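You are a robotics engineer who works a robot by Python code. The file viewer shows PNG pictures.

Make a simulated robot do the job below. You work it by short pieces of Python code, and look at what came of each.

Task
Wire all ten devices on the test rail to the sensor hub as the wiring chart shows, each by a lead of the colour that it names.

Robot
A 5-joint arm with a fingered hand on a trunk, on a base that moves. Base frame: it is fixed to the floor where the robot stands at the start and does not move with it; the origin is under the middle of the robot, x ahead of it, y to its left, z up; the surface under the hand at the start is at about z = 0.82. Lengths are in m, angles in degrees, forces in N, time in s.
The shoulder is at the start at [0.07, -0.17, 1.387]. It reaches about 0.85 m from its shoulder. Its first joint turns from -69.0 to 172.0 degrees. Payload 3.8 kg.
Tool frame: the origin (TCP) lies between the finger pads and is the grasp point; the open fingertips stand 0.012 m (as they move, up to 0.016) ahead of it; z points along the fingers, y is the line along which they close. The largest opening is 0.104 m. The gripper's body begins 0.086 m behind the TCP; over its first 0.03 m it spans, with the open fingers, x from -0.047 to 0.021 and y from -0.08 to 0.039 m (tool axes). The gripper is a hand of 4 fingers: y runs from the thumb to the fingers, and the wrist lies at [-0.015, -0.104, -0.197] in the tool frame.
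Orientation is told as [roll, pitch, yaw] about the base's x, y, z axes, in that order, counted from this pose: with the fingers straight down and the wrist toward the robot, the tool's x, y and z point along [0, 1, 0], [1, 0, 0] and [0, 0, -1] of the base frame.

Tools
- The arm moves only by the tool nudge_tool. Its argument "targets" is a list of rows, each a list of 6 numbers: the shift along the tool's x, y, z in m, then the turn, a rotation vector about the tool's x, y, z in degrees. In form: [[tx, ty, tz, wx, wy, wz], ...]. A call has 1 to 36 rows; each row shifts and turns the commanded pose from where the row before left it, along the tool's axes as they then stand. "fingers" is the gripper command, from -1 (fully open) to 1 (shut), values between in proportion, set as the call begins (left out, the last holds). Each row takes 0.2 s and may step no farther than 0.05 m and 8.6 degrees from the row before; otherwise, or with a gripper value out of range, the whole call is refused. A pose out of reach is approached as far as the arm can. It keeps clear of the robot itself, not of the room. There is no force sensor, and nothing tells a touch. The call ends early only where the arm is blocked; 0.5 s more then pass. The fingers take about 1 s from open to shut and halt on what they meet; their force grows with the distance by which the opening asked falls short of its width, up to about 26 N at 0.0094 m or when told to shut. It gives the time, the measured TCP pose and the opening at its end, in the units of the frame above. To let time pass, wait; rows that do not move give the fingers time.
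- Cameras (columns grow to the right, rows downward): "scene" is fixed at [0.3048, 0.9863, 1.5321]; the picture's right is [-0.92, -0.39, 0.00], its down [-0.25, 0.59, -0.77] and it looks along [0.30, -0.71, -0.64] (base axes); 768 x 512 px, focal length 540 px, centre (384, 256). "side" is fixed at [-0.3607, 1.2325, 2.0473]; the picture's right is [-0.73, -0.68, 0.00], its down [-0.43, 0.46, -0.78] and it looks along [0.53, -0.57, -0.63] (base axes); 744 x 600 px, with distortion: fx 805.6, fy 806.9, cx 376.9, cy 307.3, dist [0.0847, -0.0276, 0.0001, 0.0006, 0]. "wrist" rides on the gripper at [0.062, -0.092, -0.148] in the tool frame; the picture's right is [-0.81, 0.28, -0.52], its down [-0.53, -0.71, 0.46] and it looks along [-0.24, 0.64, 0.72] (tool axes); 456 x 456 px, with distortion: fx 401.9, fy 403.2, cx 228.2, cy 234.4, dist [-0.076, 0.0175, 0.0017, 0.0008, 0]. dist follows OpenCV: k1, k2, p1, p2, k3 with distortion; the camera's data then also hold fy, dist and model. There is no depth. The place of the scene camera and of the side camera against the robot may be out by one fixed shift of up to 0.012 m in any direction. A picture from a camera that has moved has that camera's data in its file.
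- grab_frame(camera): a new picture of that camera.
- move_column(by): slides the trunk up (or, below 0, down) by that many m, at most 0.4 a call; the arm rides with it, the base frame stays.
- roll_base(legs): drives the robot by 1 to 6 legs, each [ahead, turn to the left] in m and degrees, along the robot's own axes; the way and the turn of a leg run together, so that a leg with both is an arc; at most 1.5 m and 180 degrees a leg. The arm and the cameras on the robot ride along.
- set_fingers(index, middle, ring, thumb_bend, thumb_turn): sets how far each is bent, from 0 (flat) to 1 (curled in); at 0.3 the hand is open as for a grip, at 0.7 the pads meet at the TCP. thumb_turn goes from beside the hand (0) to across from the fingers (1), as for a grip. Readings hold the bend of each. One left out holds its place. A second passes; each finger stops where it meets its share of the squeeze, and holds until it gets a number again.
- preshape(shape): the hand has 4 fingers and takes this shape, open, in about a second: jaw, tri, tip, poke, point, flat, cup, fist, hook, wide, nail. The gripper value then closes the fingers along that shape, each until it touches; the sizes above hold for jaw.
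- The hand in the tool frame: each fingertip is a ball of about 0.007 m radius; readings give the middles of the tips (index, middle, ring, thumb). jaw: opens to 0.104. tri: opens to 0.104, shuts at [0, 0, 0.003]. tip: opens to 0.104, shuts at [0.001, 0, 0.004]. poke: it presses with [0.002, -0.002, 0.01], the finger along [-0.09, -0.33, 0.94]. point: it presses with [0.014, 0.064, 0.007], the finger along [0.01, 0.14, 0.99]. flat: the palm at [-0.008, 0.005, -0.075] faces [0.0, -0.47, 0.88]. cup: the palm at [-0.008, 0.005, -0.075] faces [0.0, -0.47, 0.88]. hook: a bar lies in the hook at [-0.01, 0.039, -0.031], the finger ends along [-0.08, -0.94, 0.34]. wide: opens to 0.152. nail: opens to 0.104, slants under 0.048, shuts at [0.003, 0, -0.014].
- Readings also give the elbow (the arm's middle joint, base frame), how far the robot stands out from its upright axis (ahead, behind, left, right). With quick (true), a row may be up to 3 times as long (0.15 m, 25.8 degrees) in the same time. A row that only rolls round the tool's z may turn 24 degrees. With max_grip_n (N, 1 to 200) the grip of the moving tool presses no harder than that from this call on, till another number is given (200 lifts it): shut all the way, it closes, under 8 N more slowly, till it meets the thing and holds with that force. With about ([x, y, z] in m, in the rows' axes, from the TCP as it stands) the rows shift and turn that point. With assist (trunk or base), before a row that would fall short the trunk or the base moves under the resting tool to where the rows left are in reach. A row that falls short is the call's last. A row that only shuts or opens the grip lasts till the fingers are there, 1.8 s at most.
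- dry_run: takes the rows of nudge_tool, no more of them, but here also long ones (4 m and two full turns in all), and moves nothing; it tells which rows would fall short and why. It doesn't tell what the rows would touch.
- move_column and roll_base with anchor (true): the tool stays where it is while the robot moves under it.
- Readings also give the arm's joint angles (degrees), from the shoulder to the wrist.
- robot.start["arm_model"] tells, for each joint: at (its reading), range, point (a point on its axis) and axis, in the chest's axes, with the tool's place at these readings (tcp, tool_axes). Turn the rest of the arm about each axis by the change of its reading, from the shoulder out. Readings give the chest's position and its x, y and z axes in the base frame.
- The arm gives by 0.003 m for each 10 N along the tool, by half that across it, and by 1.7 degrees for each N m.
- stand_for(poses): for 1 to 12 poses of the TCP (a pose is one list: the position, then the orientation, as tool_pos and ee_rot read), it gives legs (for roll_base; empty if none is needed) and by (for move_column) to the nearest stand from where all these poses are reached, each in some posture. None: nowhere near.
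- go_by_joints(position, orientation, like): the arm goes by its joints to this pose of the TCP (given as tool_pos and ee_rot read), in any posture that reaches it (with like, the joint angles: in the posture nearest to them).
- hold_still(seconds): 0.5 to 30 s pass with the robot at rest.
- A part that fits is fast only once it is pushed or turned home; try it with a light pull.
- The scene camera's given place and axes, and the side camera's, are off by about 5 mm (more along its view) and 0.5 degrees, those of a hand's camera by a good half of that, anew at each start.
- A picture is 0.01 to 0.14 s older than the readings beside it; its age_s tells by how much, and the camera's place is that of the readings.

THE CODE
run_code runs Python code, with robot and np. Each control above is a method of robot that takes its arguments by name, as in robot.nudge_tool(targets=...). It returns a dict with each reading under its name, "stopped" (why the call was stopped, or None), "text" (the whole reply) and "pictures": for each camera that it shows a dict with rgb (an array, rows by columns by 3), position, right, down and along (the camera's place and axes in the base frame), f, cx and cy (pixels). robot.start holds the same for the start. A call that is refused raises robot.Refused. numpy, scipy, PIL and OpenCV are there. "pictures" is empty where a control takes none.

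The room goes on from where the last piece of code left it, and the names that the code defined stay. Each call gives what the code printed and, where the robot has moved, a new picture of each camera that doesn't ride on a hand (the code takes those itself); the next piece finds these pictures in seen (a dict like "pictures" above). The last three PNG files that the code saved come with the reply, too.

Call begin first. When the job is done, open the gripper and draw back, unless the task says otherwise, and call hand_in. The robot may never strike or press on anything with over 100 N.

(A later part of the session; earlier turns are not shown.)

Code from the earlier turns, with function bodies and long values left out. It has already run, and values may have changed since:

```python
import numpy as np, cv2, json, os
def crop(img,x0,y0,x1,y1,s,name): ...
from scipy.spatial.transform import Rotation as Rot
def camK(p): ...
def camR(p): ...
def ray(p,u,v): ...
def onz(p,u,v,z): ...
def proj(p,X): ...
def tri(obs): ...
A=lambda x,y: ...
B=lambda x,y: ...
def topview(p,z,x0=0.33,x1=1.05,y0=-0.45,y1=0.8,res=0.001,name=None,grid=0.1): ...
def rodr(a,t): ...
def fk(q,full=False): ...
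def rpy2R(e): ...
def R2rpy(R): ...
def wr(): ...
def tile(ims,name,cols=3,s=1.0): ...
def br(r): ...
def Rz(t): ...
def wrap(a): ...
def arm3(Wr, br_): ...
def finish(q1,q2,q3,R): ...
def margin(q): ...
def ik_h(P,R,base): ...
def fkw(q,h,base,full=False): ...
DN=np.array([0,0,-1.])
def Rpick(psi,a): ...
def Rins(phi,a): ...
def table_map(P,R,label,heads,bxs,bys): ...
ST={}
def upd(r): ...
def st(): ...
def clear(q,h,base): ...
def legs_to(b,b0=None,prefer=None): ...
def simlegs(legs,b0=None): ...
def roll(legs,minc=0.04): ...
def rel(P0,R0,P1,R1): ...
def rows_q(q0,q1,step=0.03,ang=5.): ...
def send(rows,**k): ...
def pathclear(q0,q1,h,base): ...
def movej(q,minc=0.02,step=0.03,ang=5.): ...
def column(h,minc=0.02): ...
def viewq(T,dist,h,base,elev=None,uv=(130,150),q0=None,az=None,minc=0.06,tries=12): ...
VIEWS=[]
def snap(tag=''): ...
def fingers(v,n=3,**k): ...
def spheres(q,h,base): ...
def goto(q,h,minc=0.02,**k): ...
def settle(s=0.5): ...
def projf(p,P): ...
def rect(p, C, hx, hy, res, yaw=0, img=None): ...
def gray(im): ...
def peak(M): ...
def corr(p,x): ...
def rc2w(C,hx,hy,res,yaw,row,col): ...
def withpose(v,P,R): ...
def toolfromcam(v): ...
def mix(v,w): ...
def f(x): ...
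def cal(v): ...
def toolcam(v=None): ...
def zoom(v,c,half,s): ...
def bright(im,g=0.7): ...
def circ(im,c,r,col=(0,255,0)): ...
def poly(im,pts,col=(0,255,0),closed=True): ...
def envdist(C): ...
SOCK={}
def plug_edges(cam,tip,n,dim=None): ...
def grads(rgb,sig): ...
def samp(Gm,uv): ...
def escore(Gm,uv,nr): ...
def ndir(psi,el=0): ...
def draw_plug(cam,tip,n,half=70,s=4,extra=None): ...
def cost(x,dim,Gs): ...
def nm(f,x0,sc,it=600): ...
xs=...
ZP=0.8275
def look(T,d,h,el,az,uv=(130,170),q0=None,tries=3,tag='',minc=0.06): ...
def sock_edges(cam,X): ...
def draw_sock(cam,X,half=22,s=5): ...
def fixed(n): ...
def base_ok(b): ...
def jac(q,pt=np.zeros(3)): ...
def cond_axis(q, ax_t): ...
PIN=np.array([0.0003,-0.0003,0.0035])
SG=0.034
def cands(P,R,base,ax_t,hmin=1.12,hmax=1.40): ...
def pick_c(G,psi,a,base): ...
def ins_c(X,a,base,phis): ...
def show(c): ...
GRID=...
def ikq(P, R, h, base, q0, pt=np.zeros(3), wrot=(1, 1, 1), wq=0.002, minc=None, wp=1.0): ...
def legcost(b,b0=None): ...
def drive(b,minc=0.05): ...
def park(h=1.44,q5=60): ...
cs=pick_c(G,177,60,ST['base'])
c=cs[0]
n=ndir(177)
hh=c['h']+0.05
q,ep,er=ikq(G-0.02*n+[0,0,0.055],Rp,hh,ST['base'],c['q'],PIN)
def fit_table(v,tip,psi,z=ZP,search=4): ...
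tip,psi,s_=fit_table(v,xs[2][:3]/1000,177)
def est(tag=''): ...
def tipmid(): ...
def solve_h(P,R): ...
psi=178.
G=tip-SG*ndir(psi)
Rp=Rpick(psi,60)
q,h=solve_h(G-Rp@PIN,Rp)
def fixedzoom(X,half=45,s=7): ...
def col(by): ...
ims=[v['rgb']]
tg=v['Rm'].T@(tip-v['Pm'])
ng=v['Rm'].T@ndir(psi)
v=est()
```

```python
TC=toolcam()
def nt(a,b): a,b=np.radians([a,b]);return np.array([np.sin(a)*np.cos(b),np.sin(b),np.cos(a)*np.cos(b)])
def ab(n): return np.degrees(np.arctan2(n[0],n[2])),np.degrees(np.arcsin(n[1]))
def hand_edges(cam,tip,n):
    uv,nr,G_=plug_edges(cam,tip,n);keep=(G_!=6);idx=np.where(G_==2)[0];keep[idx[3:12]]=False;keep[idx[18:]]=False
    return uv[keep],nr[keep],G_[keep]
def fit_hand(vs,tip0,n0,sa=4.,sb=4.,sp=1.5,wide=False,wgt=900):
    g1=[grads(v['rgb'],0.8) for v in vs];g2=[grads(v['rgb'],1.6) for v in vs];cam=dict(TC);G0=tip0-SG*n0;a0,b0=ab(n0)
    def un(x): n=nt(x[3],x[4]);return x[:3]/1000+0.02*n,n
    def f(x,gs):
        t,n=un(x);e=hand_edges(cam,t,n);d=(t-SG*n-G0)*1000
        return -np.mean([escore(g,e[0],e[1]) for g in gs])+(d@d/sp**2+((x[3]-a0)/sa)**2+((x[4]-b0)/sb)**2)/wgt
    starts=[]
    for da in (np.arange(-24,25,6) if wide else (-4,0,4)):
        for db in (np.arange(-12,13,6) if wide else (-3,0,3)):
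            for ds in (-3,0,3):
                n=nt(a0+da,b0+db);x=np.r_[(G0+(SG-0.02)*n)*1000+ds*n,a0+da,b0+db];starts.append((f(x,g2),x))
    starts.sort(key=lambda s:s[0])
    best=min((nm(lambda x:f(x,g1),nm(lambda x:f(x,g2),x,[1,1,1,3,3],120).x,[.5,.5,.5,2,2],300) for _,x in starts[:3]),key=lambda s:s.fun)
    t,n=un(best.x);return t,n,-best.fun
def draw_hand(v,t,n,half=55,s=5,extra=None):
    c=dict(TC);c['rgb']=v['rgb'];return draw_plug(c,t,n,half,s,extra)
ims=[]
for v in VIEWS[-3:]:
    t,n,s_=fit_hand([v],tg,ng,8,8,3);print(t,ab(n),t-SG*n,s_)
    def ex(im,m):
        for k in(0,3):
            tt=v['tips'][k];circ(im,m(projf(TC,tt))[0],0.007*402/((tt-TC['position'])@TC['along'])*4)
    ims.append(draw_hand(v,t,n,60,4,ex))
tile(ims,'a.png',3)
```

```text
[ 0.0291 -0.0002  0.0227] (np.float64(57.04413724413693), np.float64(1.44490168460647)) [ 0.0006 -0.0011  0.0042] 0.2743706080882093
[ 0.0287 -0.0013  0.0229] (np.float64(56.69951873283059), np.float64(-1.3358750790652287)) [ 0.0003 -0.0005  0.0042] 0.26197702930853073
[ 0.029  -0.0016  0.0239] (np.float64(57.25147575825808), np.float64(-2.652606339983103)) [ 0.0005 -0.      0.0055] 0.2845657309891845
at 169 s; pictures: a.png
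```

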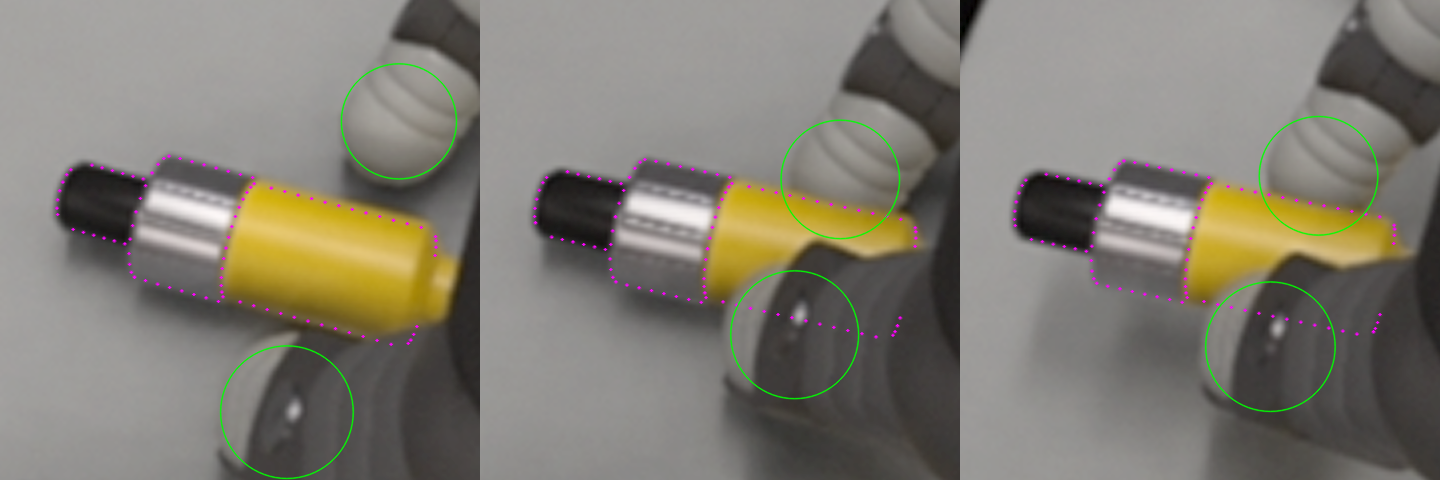

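```python
from scipy.spatial.transform import Slerp
HT,HN=t.copy(),n.copy()
def Rins_n(phi,n):
    R0=Rins(phi,ab(n)[0]);m=R0@n;ax=np.cross(m,DN);s=np.linalg.norm(ax)
    return R0 if s<1e-9 else rodr(ax/s,np.arcsin(s))@R0
def ins_c(X,base,phis):
    out=[]
    for ph in phis:
        R=Rins_n(ph,HN);out+=[dict(c,phi=ph) for c in cands(X-R@HT,R,base,HN)]
    return out
def split_legs(L,da=12,ds=0.07):
    out=[]
    for s,t in L:
        k=int(max(abs(s)/ds,abs(t)/da))+1;out+=[[s/k,t/k]]*k
    return out
def plan_transfer(b1,q1,h1,zmid=None,nmin=8,via=None,verbose=True):
    b0=ST['base'].copy();q=ST['q'].copy();h0=ST['h'];P0,R0=fkw(q,h0,b0);P1,R1=fkw(q1,h1,b1)
    L=split_legs(legs_to(b1)) if (np.linalg.norm(np.array(b1[:2])-b0[:2])>0.008 or abs(wrap(b1[2]-b0[2]))>0.5) else []
    L=L+[[0,0]]*max(2,nmin-len(L));N=len(L);sl=Slerp([0,1],Rot.from_matrix([R0,R1]));b=b0;plan=[];q0=q.copy();h=h0
    zmid=max(P0[2],P1[2]) if zmid is None else zmid
    for i,l in enumerate(L):
        s=(i+1)/N;bs=simlegs([l],b);c1=min(clear(q,h,x) for x in bs);b=bs[-1];Pa=fkw(q,h,b)[0];hn=h0+(h1-h0)*s
        P=P0+(P1-P0)*s if via is None else (1-s)**2*P0+2*s*(1-s)*np.array(via)+s*s*P1
        P[2]=max(P[2],P[2]+(zmid-P[2])*min(1,3*min(s,1-s)))
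        R=sl(s).as_matrix();qn,ep,er=ikq(P,R,hn,b,q+(q1-q)/(N-i),wrot=(.15,.15,.15),wq=0.08,minc=0.06,wp=0.2)
        if i==N-1: qn=np.array(q1,float);ep=er=np.zeros(3)
        c2=pathclear(q,qn,max(h,hn),b);Ps=np.array([fkw(q+(qn-q)*u,max(h,hn),b)[0] for u in np.linspace(0,1,7)]+[Pa])
        plan.append(dict(leg=l,q=qn,h=hn,b=b,c=min(c1,c2),Ps=Ps,dq=np.abs(qn-q).max()))
        if verbose: print(np.round(l,2),np.round(qn),'h%.2f'%hn,'P',np.round(fkw(qn,hn,b)[0],2),'swing',np.round(Pa,2),'er',np.round(er),'c %.3f %.3f'%(c1,c2))
        q=qn;h=hn
    return plan
def run_transfer(plan,minc=0.012):
    for p_ in plan:
        if abs(p_['leg'][0])>1e-4 or abs(p_['leg'][1])>0.05:
            r=roll([list(map(float,p_['leg']))],minc)
            if r['stopped']: raise RuntimeError(r['stopped'])
        if p_['h']>ST['h']+0.004: column(p_['h'])
        r=movej(p_['q'],minc,step=0.02,ang=5.)
        if r['stopped']: raise RuntimeError(r['stopped'])
        if p_['h']<ST['h']-0.004: column(p_['h'],minc)
def best_ins(X,phis,k=4,phi0=None,wphi=0.005):
    cs=[c for b in GRID for c in ins_c(X,b,phis)]
    for c in cs: c['tot']=c['score']-legcost(c['base'])-(0 if phi0 is None else wphi*abs(c['phi']-phi0))-1.0*max(0,1.22-c['h'])
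    cs.sort(key=lambda c:-c['tot'])
    for c in cs[:k]: show(c)
    return cs
cs=best_ins(SOCK['sender'],[-10,5,20],phi0=5)
c=cs[0];col(0.06);st()
plan=plan_transfer(c['base'],c['q'],c['h']+0.06,zmid=0.98)
```

```text
{'score': np.float64(1.0), 'base': array([ 0.12,  0.25, 70.  ]), 'h': np.float64(1.391), 'q': array([  5.641,  35.523,  71.683, -18.274, -27.467]), 'k': np.float64(0.478), 'kr': np.float64(0.113), 'cl': np.float64(0.153), 'phi': np.int64(5), 'tot': np.float64(0.629)}
{'score': np.float64(0.994), 'base': array([ 0.04,  0.2 , 70.  ]), 'h': np.float64(1.223), 'q': array([ 29.899,  37.826,  70.512, -45.05 , -31.14 ]), 'k': np.float64(0.503), 'kr': np.float64(0.106), 'cl': np.float64(0.115), 'phi': np.int64(-10), 'tot': np.float64(0.622)}
{'score': np.float64(1.0), 'base': array([ 0.08,  0.25, 70.  ]), 'h': np.float64(1.235), 'q': array([ 14.461,  44.024,  88.16 , -50.983, -19.315]), 'k': np.float64(0.442), 'kr': np.float64(0.135), 'cl': np.float64(0.116), 'phi': np.int64(-10), 'tot': np.float64(0.599)}
{'score': np.float64(0.988), 'base': array([ 0.04,  0.25, 70.  ]), 'h': np.float64(1.273), 'q': array([ 18.547,  42.02 ,  73.414, -39.226, -22.747]), 'k': np.float64(0.506), 'kr': np.float64(0.119), 'cl': np.float64(0.153), 'phi': np.int64(-10), 'tot': np.float64(0.592)}
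t 169.9 stop None P [0.4565 0.2408 0.9102] rpy [29.8, 0.0, 87.8] q [-48.4  47.6  41.6  55.   86.2] h 1.4761 base [ -0.0117  -0.0322 114.4814] open 0.0096
[ 0.  -9.9] [-45.  55.  52.  46.  82.] h1.47 P [0.48 0.27 0.93] swing [0.5  0.16 0.91] er [-6.  1. -2.] c 0.080 0.080
[ 0.  -9.9] [-39.  59.  65.  29.  74.] h1.47 P [0.51 0.29 0.95] swing [0.53 0.18 0.93] er [-14.  -2.   1.] c 0.098 0.098
[ 0.  -9.9] [-25.  52.  75.  11.  58.] h1.47 P [0.54 0.32 0.97] swing [0.56 0.2  0.95] er [-24.  -8.   9.] c 0.114 0.114
[ 0.  -9.9] [-7. 37. 78. -7. 32.] h1.47 P [0.56 0.35 0.98] swing [0.59 0.22 0.97] er [-28. -17.  20.] c 0.126 0.125
[ 0.  -9.9] [ 15.  20.  71. -28.  -1.] h1.47 P [0.59 0.38 0.98] swing [0.62 0.24 0.98] er [-12. -22.  25.] c 0.135 0.131
[0.06 0.  ] [ 15.  20.  76. -41. -13.] h1.46 P [0.62 0.41 0.98] swing [0.62 0.43 0.98] er [  1. -21.  18.] c 0.141 0.141
[0.06 0.  ] [ 11.  22.  81. -44. -17.] h1.46 P [0.65 0.43 0.98] swing [0.65 0.46 0.98] er [  5. -18.  13.] c 0.145 0.145
[0.06 0.  ] [  5.  25.  86. -42. -18.] h1.46 P [0.67 0.46 0.98] swing [0.67 0.49 0.98] er [  6. -15.  10.] c 0.131 0.131
[0.06 0.  ] [ -1.  29.  90. -38. -18.] h1.46 P [0.7  0.49 0.98] swing [0.7  0.52 0.98] er [  5. -12.   7.] c 0.111 0.111
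[0.06 0.  ] [ -8.  33.  93. -33. -16.] h1.46 P [0.73 0.51 0.98] swing [0.73 0.54 0.98] er [ 3. -8.  4.] c 0.094 0.094
[0.   5.02] [ -8.  39.  87. -28. -13.] h1.45 P [0.76 0.54 0.98] swing [0.7  0.57 0.98] er [ 2. -5.  1.] c 0.095 0.089
[0 0] [ -1.  38.  80. -23. -19.] h1.45 P [0.78 0.57 0.99] swing [0.76 0.54 0.98] er [ 1. -2.  1.] c 0.087 0.087
[0 0] [  6.  36.  72. -18. -27.] h1.45 P [0.81 0.6  1.  ] swing [0.78 0.57 0.99] er [0. 0. 0.] c 0.090 0.090
at 170 s; pictures: scene, side
```

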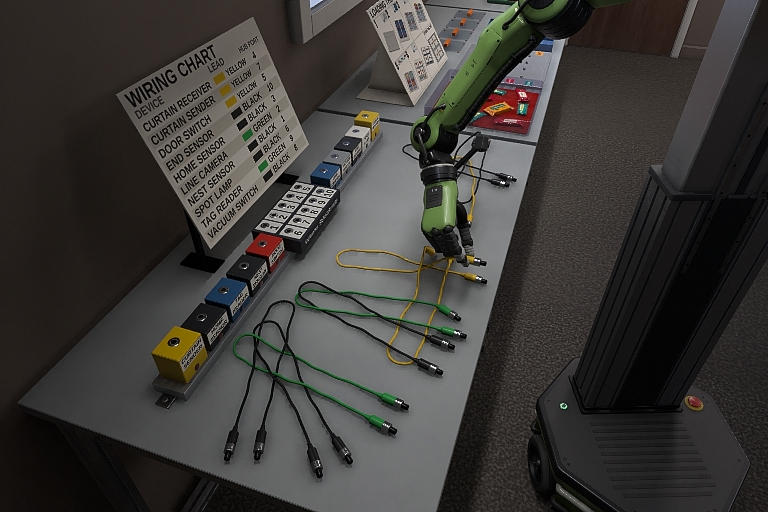

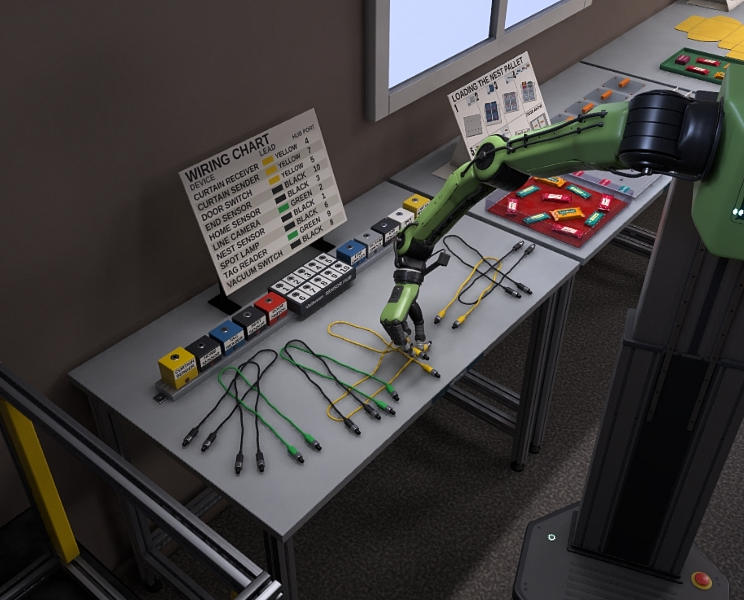

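```python
FR=[]
def frame(): FR.append(robot.grab_frame(camera='scene')['pictures']['scene']['rgb'][90:500,130:540])
def run_transfer(plan,minc=0.012,rec=2):
    for i,p_ in enumerate(plan):
        if abs(p_['leg'][0])>1e-4 or abs(p_['leg'][1])>0.05:
            r=roll([list(map(float,p_['leg']))],minc)
            if r['stopped']: raise RuntimeError(r['stopped'])
        if p_['h']>ST['h']+0.004: column(p_['h'])
        r=movej(p_['q'],minc,step=0.02,ang=5.)
        if r['stopped']: raise RuntimeError(r['stopped'])
        if p_['h']<ST['h']-0.004: column(p_['h'],minc)
        if rec and (len(plan)-1-i)%rec==0: frame()
run_transfer(plan[:8]);st();v=est()
tile(FR+[v['rgb']],'a.png',3)
```

```text
t 198.2 stop None P [0.6787 0.4573 0.9793] rpy [-38.4, -3.5, 79.9] q [  5.1  25.4  85.5 -41.8 -18.2] h 1.46 base [ 0.0692  0.1383 64.6522] open 0.0001
at 198 s; pictures: scene, side, a.png
```

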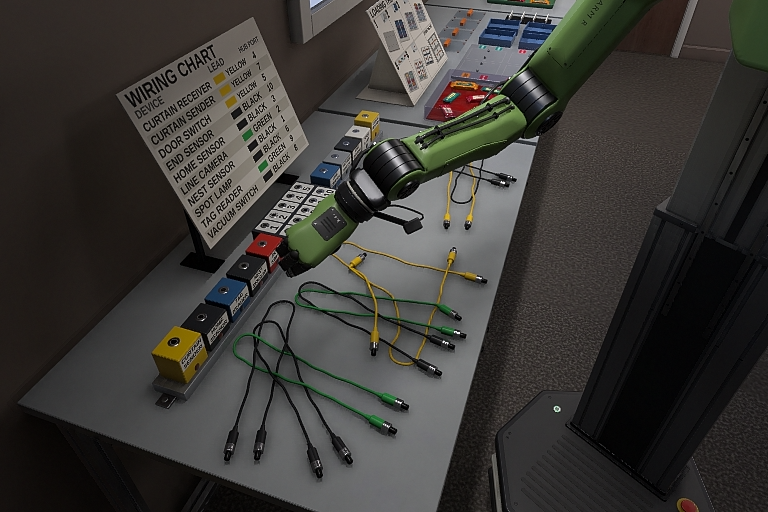

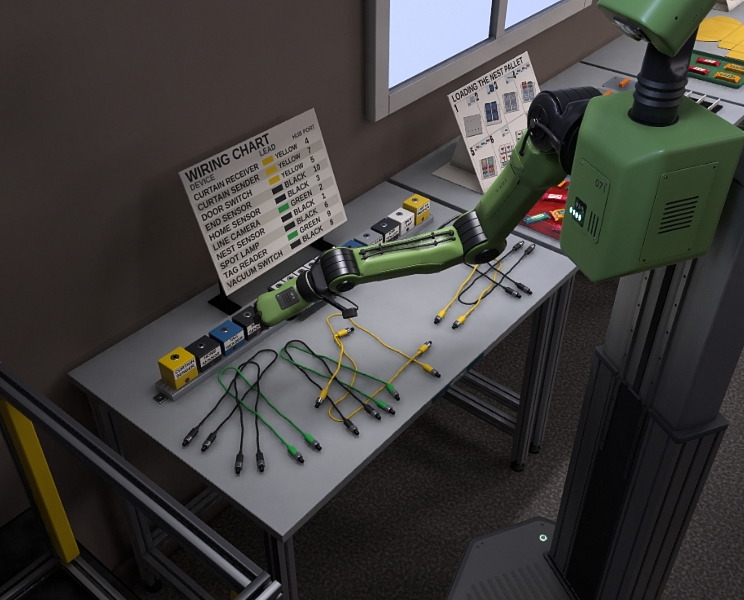

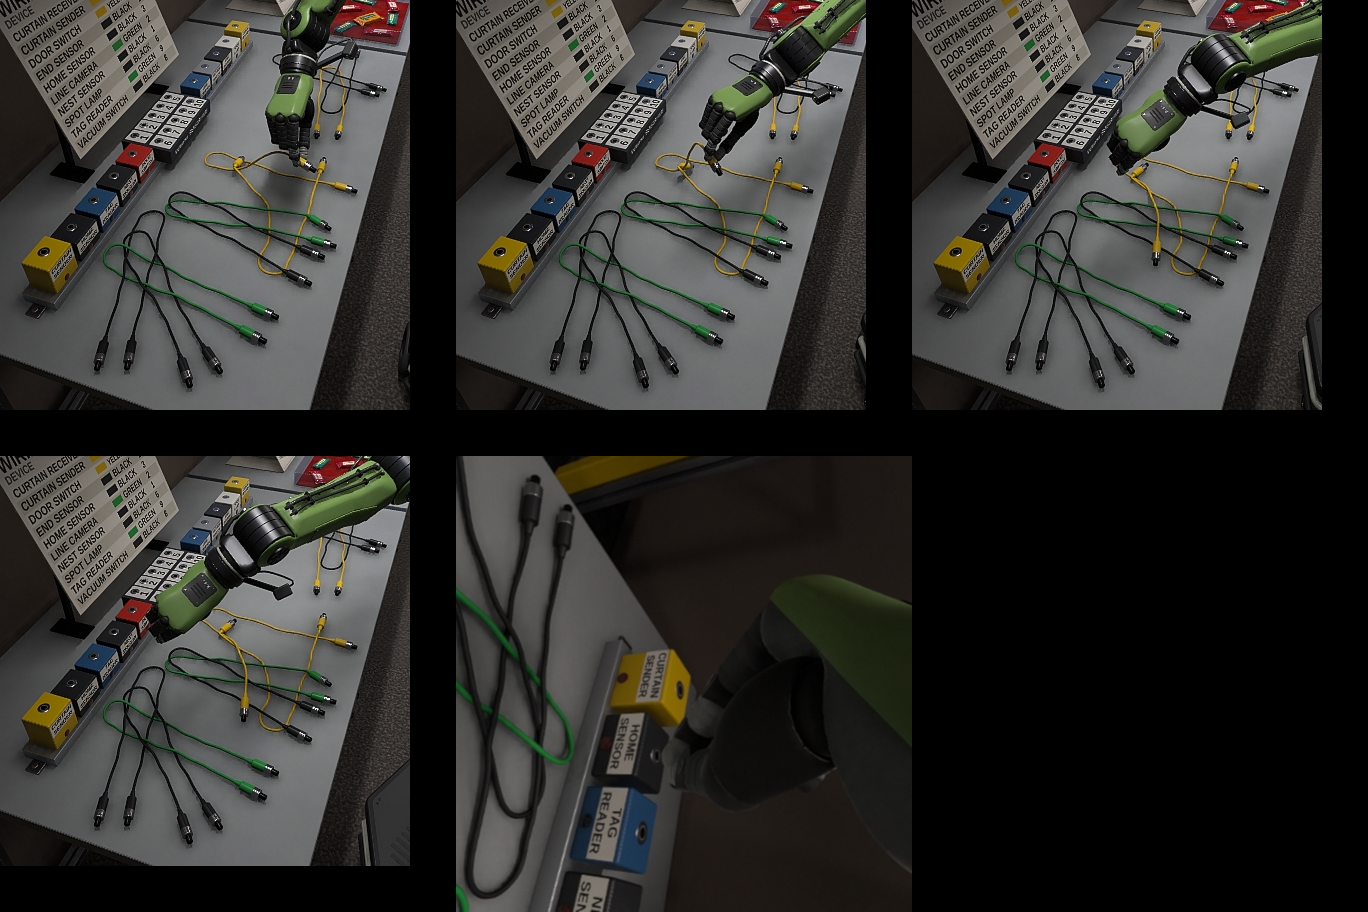

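```python
fingers(0.5,5)
def maps(x0=0.36,x1=0.92,y0=-0.42,y1=0.76,res=0.001,z=ZP,names=('a.png','b.png')):
    out=[]
    for n_,f_ in zip(('scene','side'),names):
        c=fixed(n_);c['rgb']=bright(c['rgb'],0.8);out.append(topview(c,z,x0,x1,y0,y1,res,name=f_))
    return out
goto([-40,80,110,-30,40],1.46,0.05);st()
maps(0.38,0.86,0.05,0.75,0.0006)
tile([cv2.resize(f[110:260,180:380],(800,600),interpolation=cv2.INTER_CUBIC) for f in FR[:2]],'c.png',2,0.9)
```

```text
t 203.5 stop None P [0.6828 0.3003 1.0564] rpy [-34.1, -0.4, 88.4] q [-40.2  80.  109.9 -29.6  40.2] h 1.46 base [ 0.0695  0.1383 64.6522] open 0.0278
at 204 s; pictures: scene, side, a.png, b.png, c.png
```

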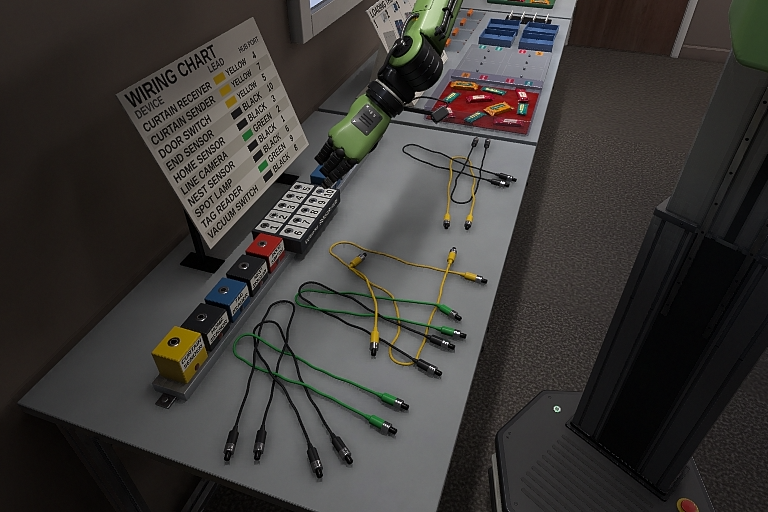

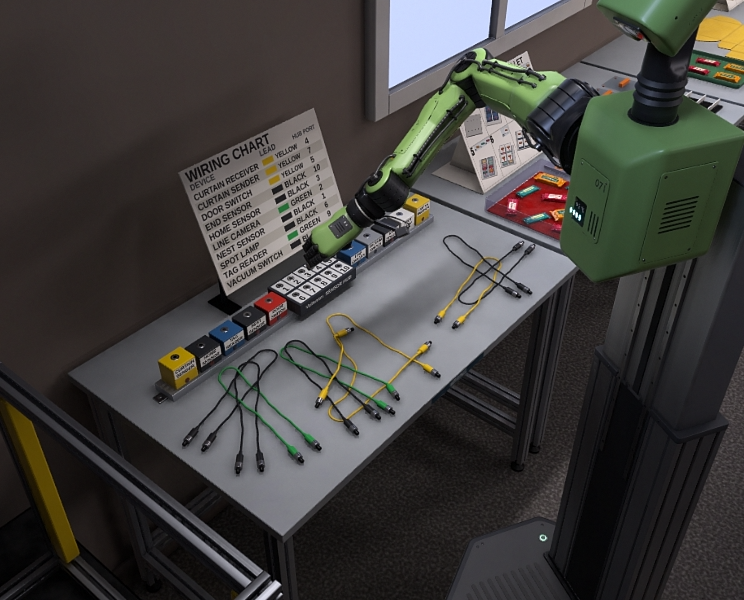

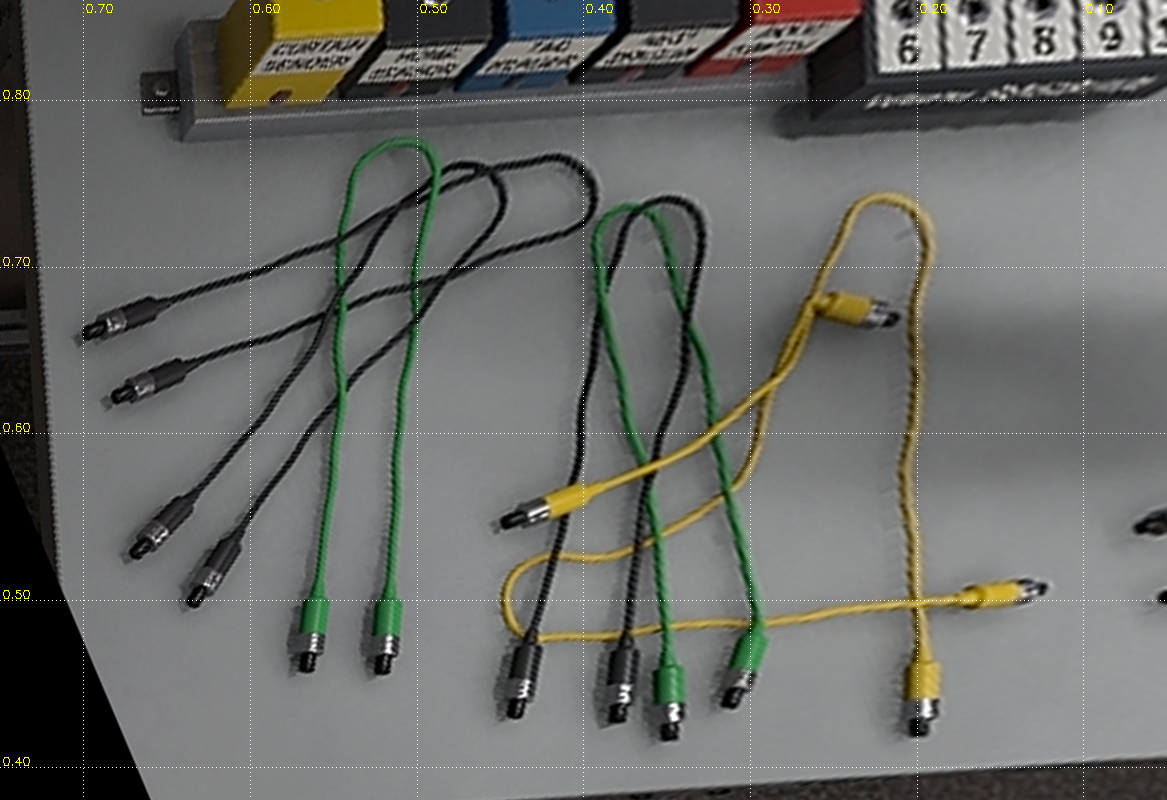

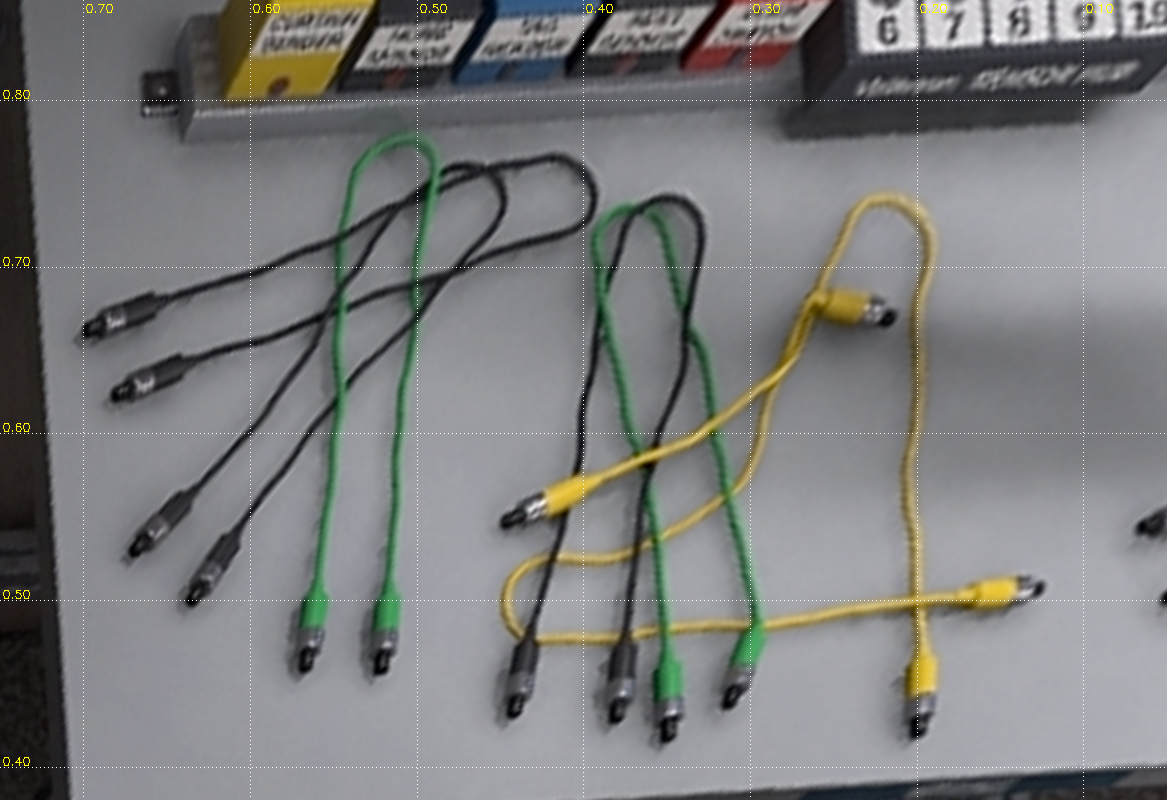

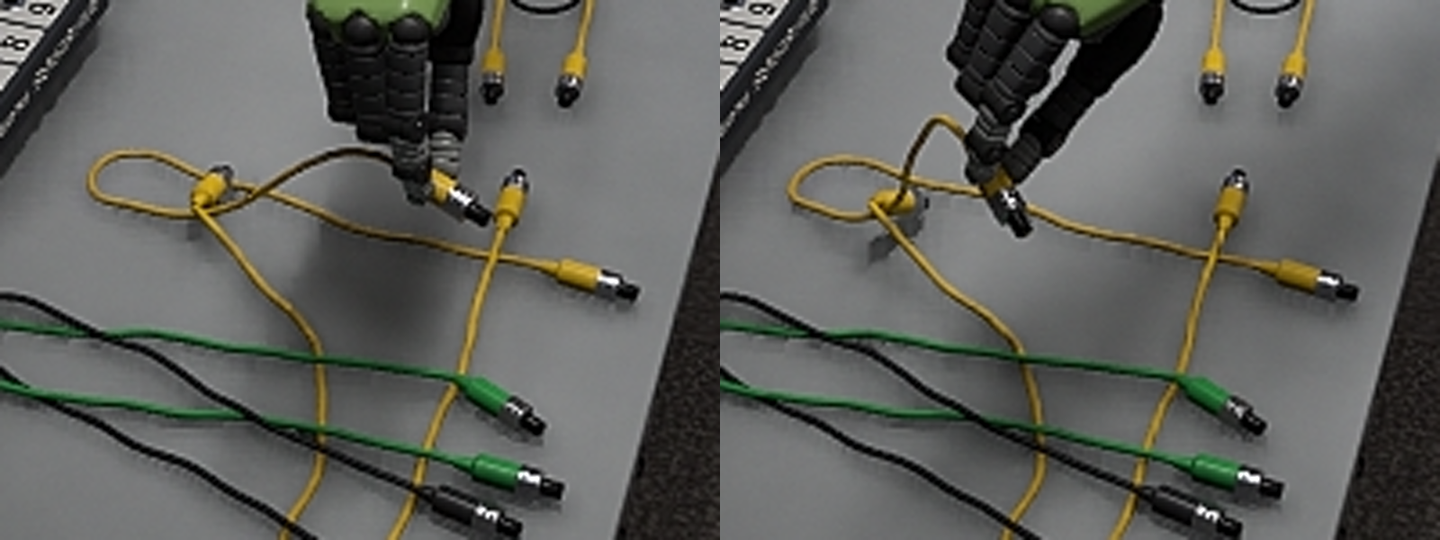

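```python
def best_pick(tip,psi,alist=(60,),k=3,fine=True,sg=None,hmax=1.41):
    G=np.array(tip)-(SG if sg is None else sg)*ndir(psi);cs=[]
    def ev(bs):
        o=[]
        for b in bs:
            for a in alist:
                R=Rpick(psi,a)
                for h,q,sl in ik_h(G-R@PIN,R,b):
                    if not 1.12<h<hmax or margin(q)<7 or q[2]<30 or q[1]<8: continue
                    C,rr=spheres(q,h,b);cl=np.delete((envdist(C)-rr)[-9:],[1,2]).min()
                    sc_=min(margin(q),20)/20-0.02*max(0,42-q[2])-20*max(0,0.06-cl)-0.3*max(0,1.0-abs(sl))-1.0*max(0,1.22-h)
                    o.append(dict(tot=sc_-legcost(b),score=sc_,base=np.array(b,float),h=h,q=q,sl=sl,a=a))
        return sorted(o,key=lambda c:-c['tot'])
    b0=ST['base'];loc=[tuple(b0+[s*np.cos(np.radians(b0[2])),s*np.sin(np.radians(b0[2])),t]) for s in np.arange(-0.4,0.41,0.05) for t in range(-60,61,10)]
    cs=ev(GRID+[b for b in loc if base_ok(b) and 0<=b[2]<=135])
    for c in cs[:k]: show(c)
    return cs
def safe_drive(b):
    L=legs_to(b)
    if sum(abs(l[0])*100+abs(l[1]) for l in L)<1: return
    bs=simlegs(L)
    ok=lambda q,h:min(clear(q,h,x) for x in bs)>0.08 and max(fkw(q,h,x)[0][1] for x in bs)<0.74
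    if not ok(ST['q'],ST['h']):
        for q in ([-30,60,110,-20],[-55,70,110,-10],[-55,50,125,-10],[-55,95,100,-10]):
            q=q+[float(np.clip(ST['q'][4],-30,90))]
            if ok(q,1.46): goto(q,1.46,0.02);break
        else: raise RuntimeError('no park')
    drive(b)
def hover(tip,psi,a,c=None,back=0.025,up=0.055):
    G=np.array(tip)-SG*ndir(psi);Rp=Rpick(psi,a);sols=ik_h(G-Rp@PIN,Rp,ST['base'])
    h,q,_=min(sols,key=lambda s:np.abs(s[1]-c['q']).max());hh=min(h+up,1.48)
    q,ep,er=ikq(G-back*ndir(psi)+[0,0,up],Rp,hh,ST['base'],q,PIN,wrot=(.3,.3,.3))
    r=goto(q,hh,0.012)
    if r['stopped']: raise RuntimeError(r['stopped'])
    settle();v=est('hover');t,p_,s_=fit_table(v,tip,psi,z=tip[2],search=6);print('plug',t,p_,s_);return v,t,p_
def descend(tip,psi,a,zf=ZP,sg=None,pin=None):
    pin=PIN if pin is None else pin
    G=np.array(tip)-(SG if sg is None else sg)*ndir(psi);G[2]=zf;Rp=Rpick(psi,a);q,h=solve_h(G-Rp@pin,Rp)
    if ST['h']<h+0.035: column(min(h+0.045,1.485))
    movej(q,-0.01);col(h+0.016-ST['h']);settle();v=est('pre')
    e=G+[0,0,0.016]-(v['Pm']+v['Rm']@pin);print('pre err',e*1000,Rot.from_matrix(Rp.T@v['Rm']).as_rotvec(degrees=True))
    if np.linalg.norm(e[:2])>0.0012:
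        P,R=fkw(ST['q'],ST['h'],ST['base']);q,ep,er=ikq(P+[e[0],e[1],0],R,ST['h'],ST['base'],ST['q'],wrot=(.3,.3,.3));movej(q,-0.02)
    col(-0.016+e[2]);settle();v=est('down');print('down',(v['Pm']+v['Rm']@pin-G)*1000,ST['r']['fingertips']);return v
tip=np.array([0.457,0.521,ZP]);psi=177
cs=best_pick(tip,psi);c=cs[0];safe_drive(c['base']);st()
v,tip,psi=hover(tip,psi,60,c)
tile([cv2.resize(v['rgb'],(640,640)),draw_plug(v,tip,ndir(psi),80,4)],'a.png',2)
```

```text
{'tot': np.float64(0.874), 'score': np.float64(0.954), 'base': array([ 0.069,  0.138, 84.652]), 'h': np.float64(1.191), 'q': array([-46.334,  97.572,  96.754,  18.534, 115.531]), 'sl': np.float64(18.451), 'a': np.int64(60)}
{'tot': np.float64(0.856), 'score': np.float64(0.921), 'base': array([ 0.091,  0.183, 74.652]), 'h': np.float64(1.141), 'q': array([-42.772, 107.804, 109.243,  13.773, 119.246]), 'sl': np.float64(8.203), 'a': np.int64(60)}
{'tot': np.float64(0.832), 'score': np.float64(0.914), 'base': array([ 0.12,  0.25, 70.  ]), 'h': np.float64(1.168), 'q': array([-46.683, 104.221, 117.801,   7.323, 110.95 ]), 'sl': np.float64(12.306), 'a': np.int64(60)}
t 205.2 stop None P [0.5913 0.4966 1.055 ] rpy [-34.2, -0.2, 108.2] q [-40.2  80.1 110.  -29.8  40.3] h 1.4602 base [ 0.07    0.1366 84.4046] open 0.0278
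plug [0.4561 0.5217 0.8275] 174.6380573435676 0.23951911407613047
at 212 s; pictures: scene, side, a.png
```

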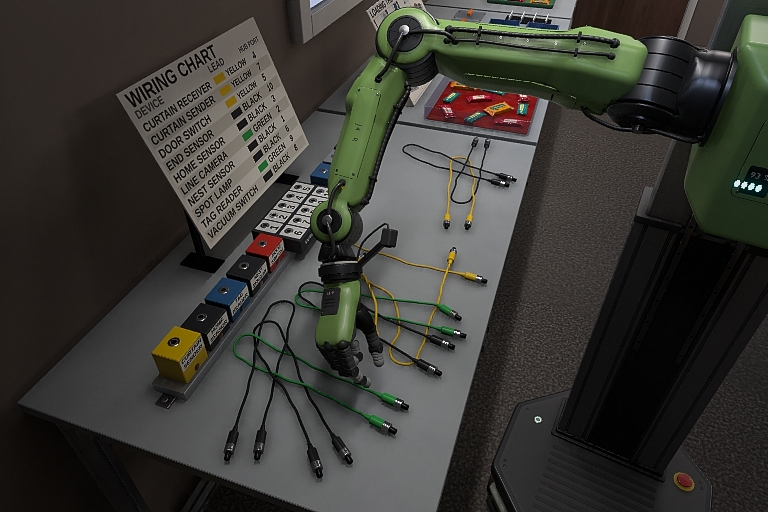

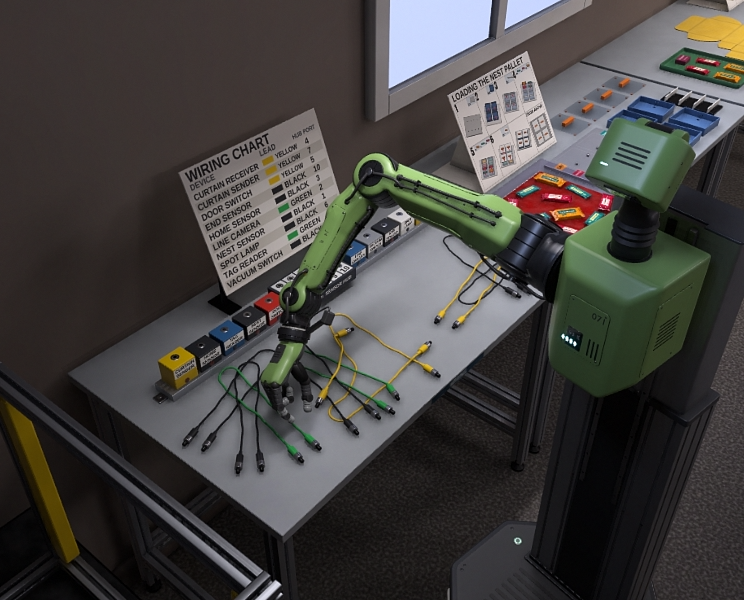

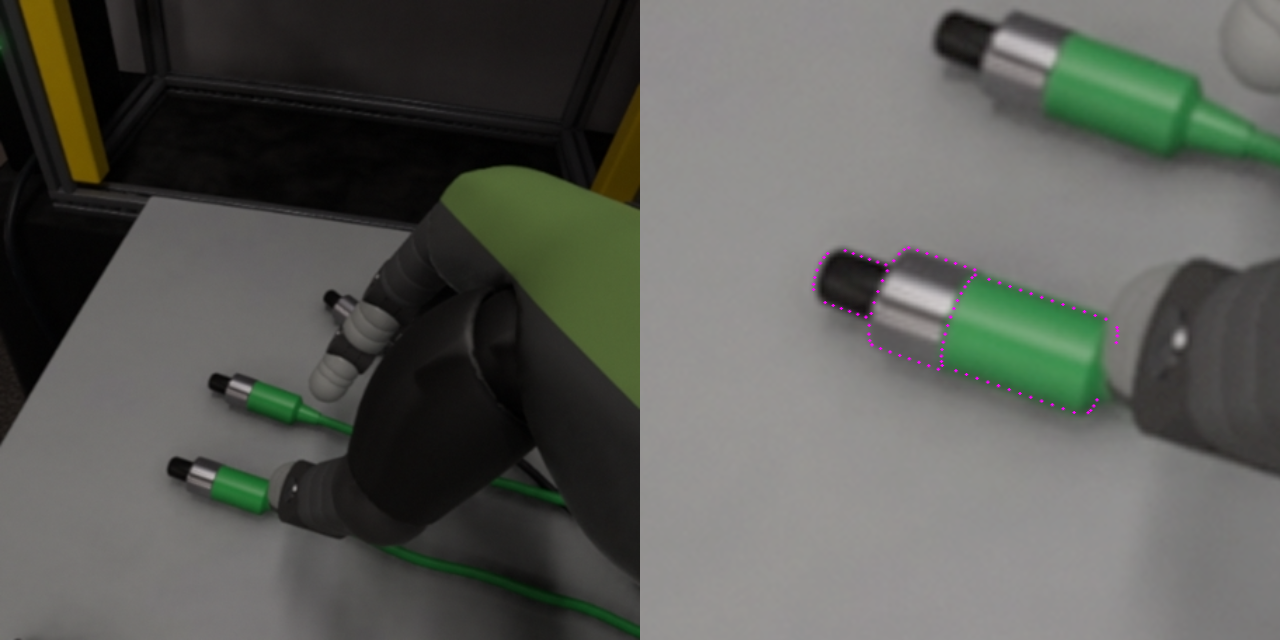

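```python
v=descend(tip,psi,60,zf=ZP+0.001)
def flow(a,b,box):
    x0,y0,x1,y1=box;T=gray(a['rgb'])[y0:y1,x0:x1];I=gray(b['rgb'])[max(0,y0-14):y1+14,max(0,x0-14):x1+14];j,i,s=peak(cv2.matchTemplate(I,T,cv2.TM_CCOEFF_NORMED));return np.round([i-min(14,x0),j-min(14,y0)],2)
v0=v;seq=[v]
for k in range(5):
    col(-0.0012);settle();v=est();seq.append(v)
    print(k,'h',ST['h'],'z',np.round((v['Pm']+v['Rm']@PIN)[2],4),'plug',flow(v0,v,(145,275,200,320)),'index',flow(v0,v,(218,250,250,288)),'thumb',flow(v0,v,(186,325,220,365)),ST['r']['fingertips'][0],ST['r']['fingertips'][3],ST['r']['stopped'])
    if ST['r']['stopped']:break
tile([bright(zoom(v,(205,305),70,3)[0]) for v in seq],'a.png',3)
```

```text
pre err [-0.4405 -0.8166 -0.0408] [ 0.17   -0.009   0.2398]
down [ 0.204   0.6339 -0.5281] [[0.0012, 0.0135, 0.0018], [-0.0077, -0.0046, -0.0501], [-0.0253, -0.0072, -0.0577], [0.0007, -0.0148, 0.0006]]
0 h 1.1928 z 0.8293 plug [-0.2   3.46] index [ 1.98 -4.63] thumb [-4.89 10.78] [-0.0002, 0.0208, 0.0046] [0.0015, -0.0213, 0.0036] None
1 h 1.1901 z 0.8288 plug [-0.71  2.89] index [ 3.27 -3.33] thumb [-5.19 10.29] [-0.0008, 0.019, 0.0034] [0.0008, -0.0217, 0.0026] None
2 h 1.1898 z 0.8286 plug [-0.22  4.05] index [ 2.56 -2.16] thumb [-4.88 12.78] [-0.0006, 0.0195, 0.0042] [-0.0004, -0.0223, 0.0035] None
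3 h 1.1902 z 0.8288 plug [1.   3.65] index [ 1.96 -4.73] thumb [-3.57 11.86] [0.0, 0.0199, 0.0043] [-0.0004, -0.0216, 0.0027] None
4 h 1.1881 z 0.8291 plug [-0.65  5.38] index [ 2.18 -4.17] thumb [-4.27 11.65] [0.0001, 0.0206, 0.0036] [0.0001, -0.0217, 0.0028] None
at 221 s; pictures: scene, side, a.png
```

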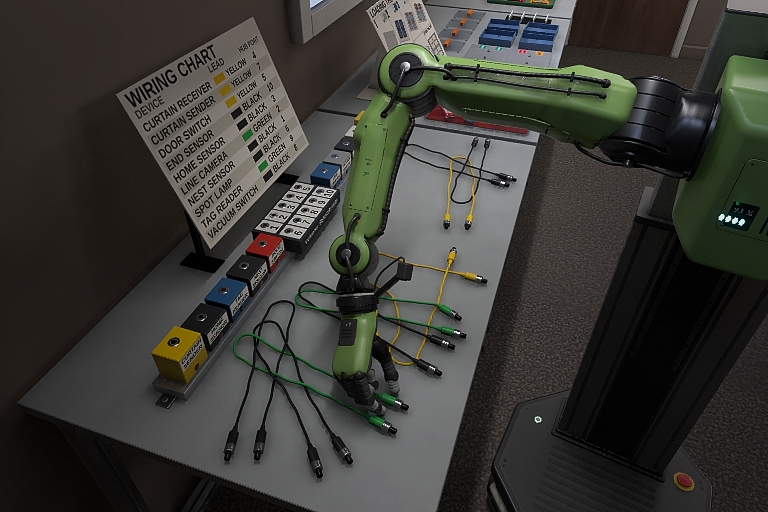

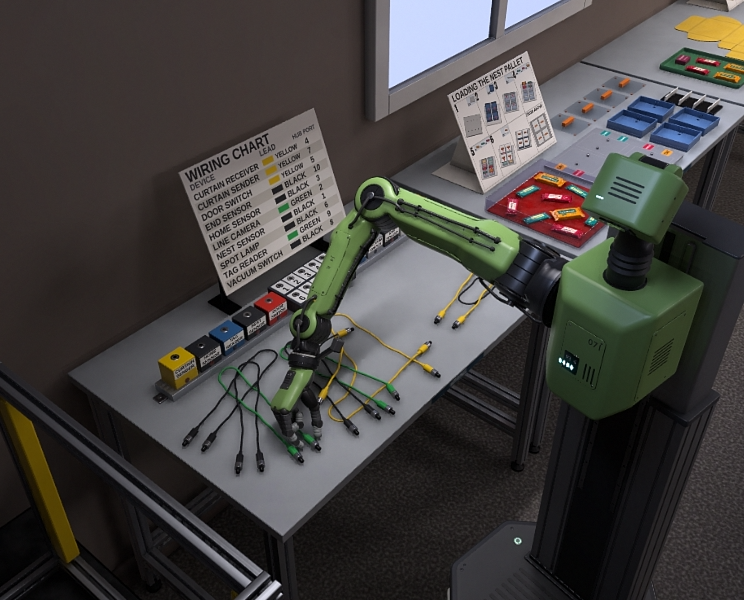

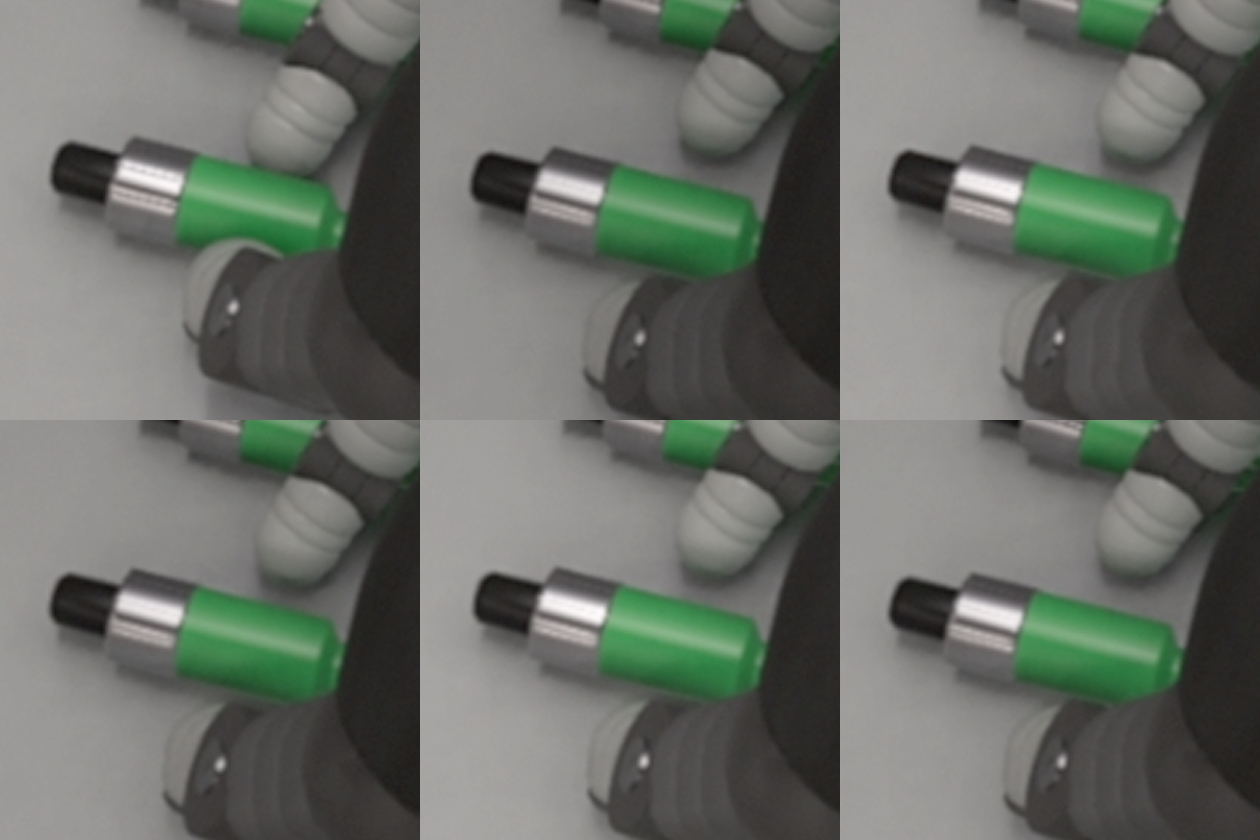

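```python
r=fingers(1.0,6,max_grip_n=7);settle();v=est();st();print(ST['r']['fingertips']);seq=[v]
col(0.014);settle();v0=est();seq.append(v0);print(ST['r']['opening'],ST['r']['fingertips'])
for k in range(4):
    settle(10);v=est();seq.append(v);print(ST['r']['time'],ST['r']['opening'],'plug',flow(v0,v,(145,275,195,320)),'index',flow(v0,v,(218,255,250,288)),'thumb',flow(v0,v,(195,312,225,345)),ST['r']['fingertips'][0],ST['r']['fingertips'][3])
tile([bright(zoom(v,(205,305),70,3)[0]) for v in seq],'a.png',3);tile(fixedzoom(tip+[0.03,0,0.03],40,8),'b.png',2)
```

```text
t 223.7 stop None P [0.4926 0.5229 0.8311] rpy [30.1, -0.6, 84.6] q [-45.3  97.2  97.9  16.1 116.9] h 1.188 base [ 0.0685  0.1356 84.3818] open 0.0097
[[0.0008, 0.0154, 0.0045], [-0.0078, -0.0035, -0.0555], [-0.0251, -0.0067, -0.0636], [0.0005, -0.0101, 0.0033]]
0.0077 [[0.0002, 0.0143, 0.0056], [-0.0082, -0.0022, -0.0538], [-0.0248, -0.0047, -0.0626], [0.0015, -0.0118, 0.0028]]
235.1 0.0084 plug [ 0.03 -0.18] index [-0.16  0.09] thumb [0.02 0.35] [0.0002, 0.0143, 0.0056] [0.0015, -0.0118, 0.0028]
245.1 0.0084 plug [ 0.03 -0.17] index [-0.16  0.09] thumb [0.03 0.36] [0.0002, 0.0143, 0.0056] [0.0015, -0.0118, 0.0028]
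255.1 0.0084 plug [ 0.03 -0.17] index [-0.16  0.09] thumb [0.03 0.36] [0.0002, 0.0143, 0.0056] [0.0015, -0.0118, 0.0028]
265.1 0.0084 plug [ 0.03 -0.17] index [-0.16  0.09] thumb [0.03 0.35] [0.0002, 0.0143, 0.0056] [0.0015, -0.0118, 0.0028]
at 265 s; pictures: scene, side, a.png, b.png
```

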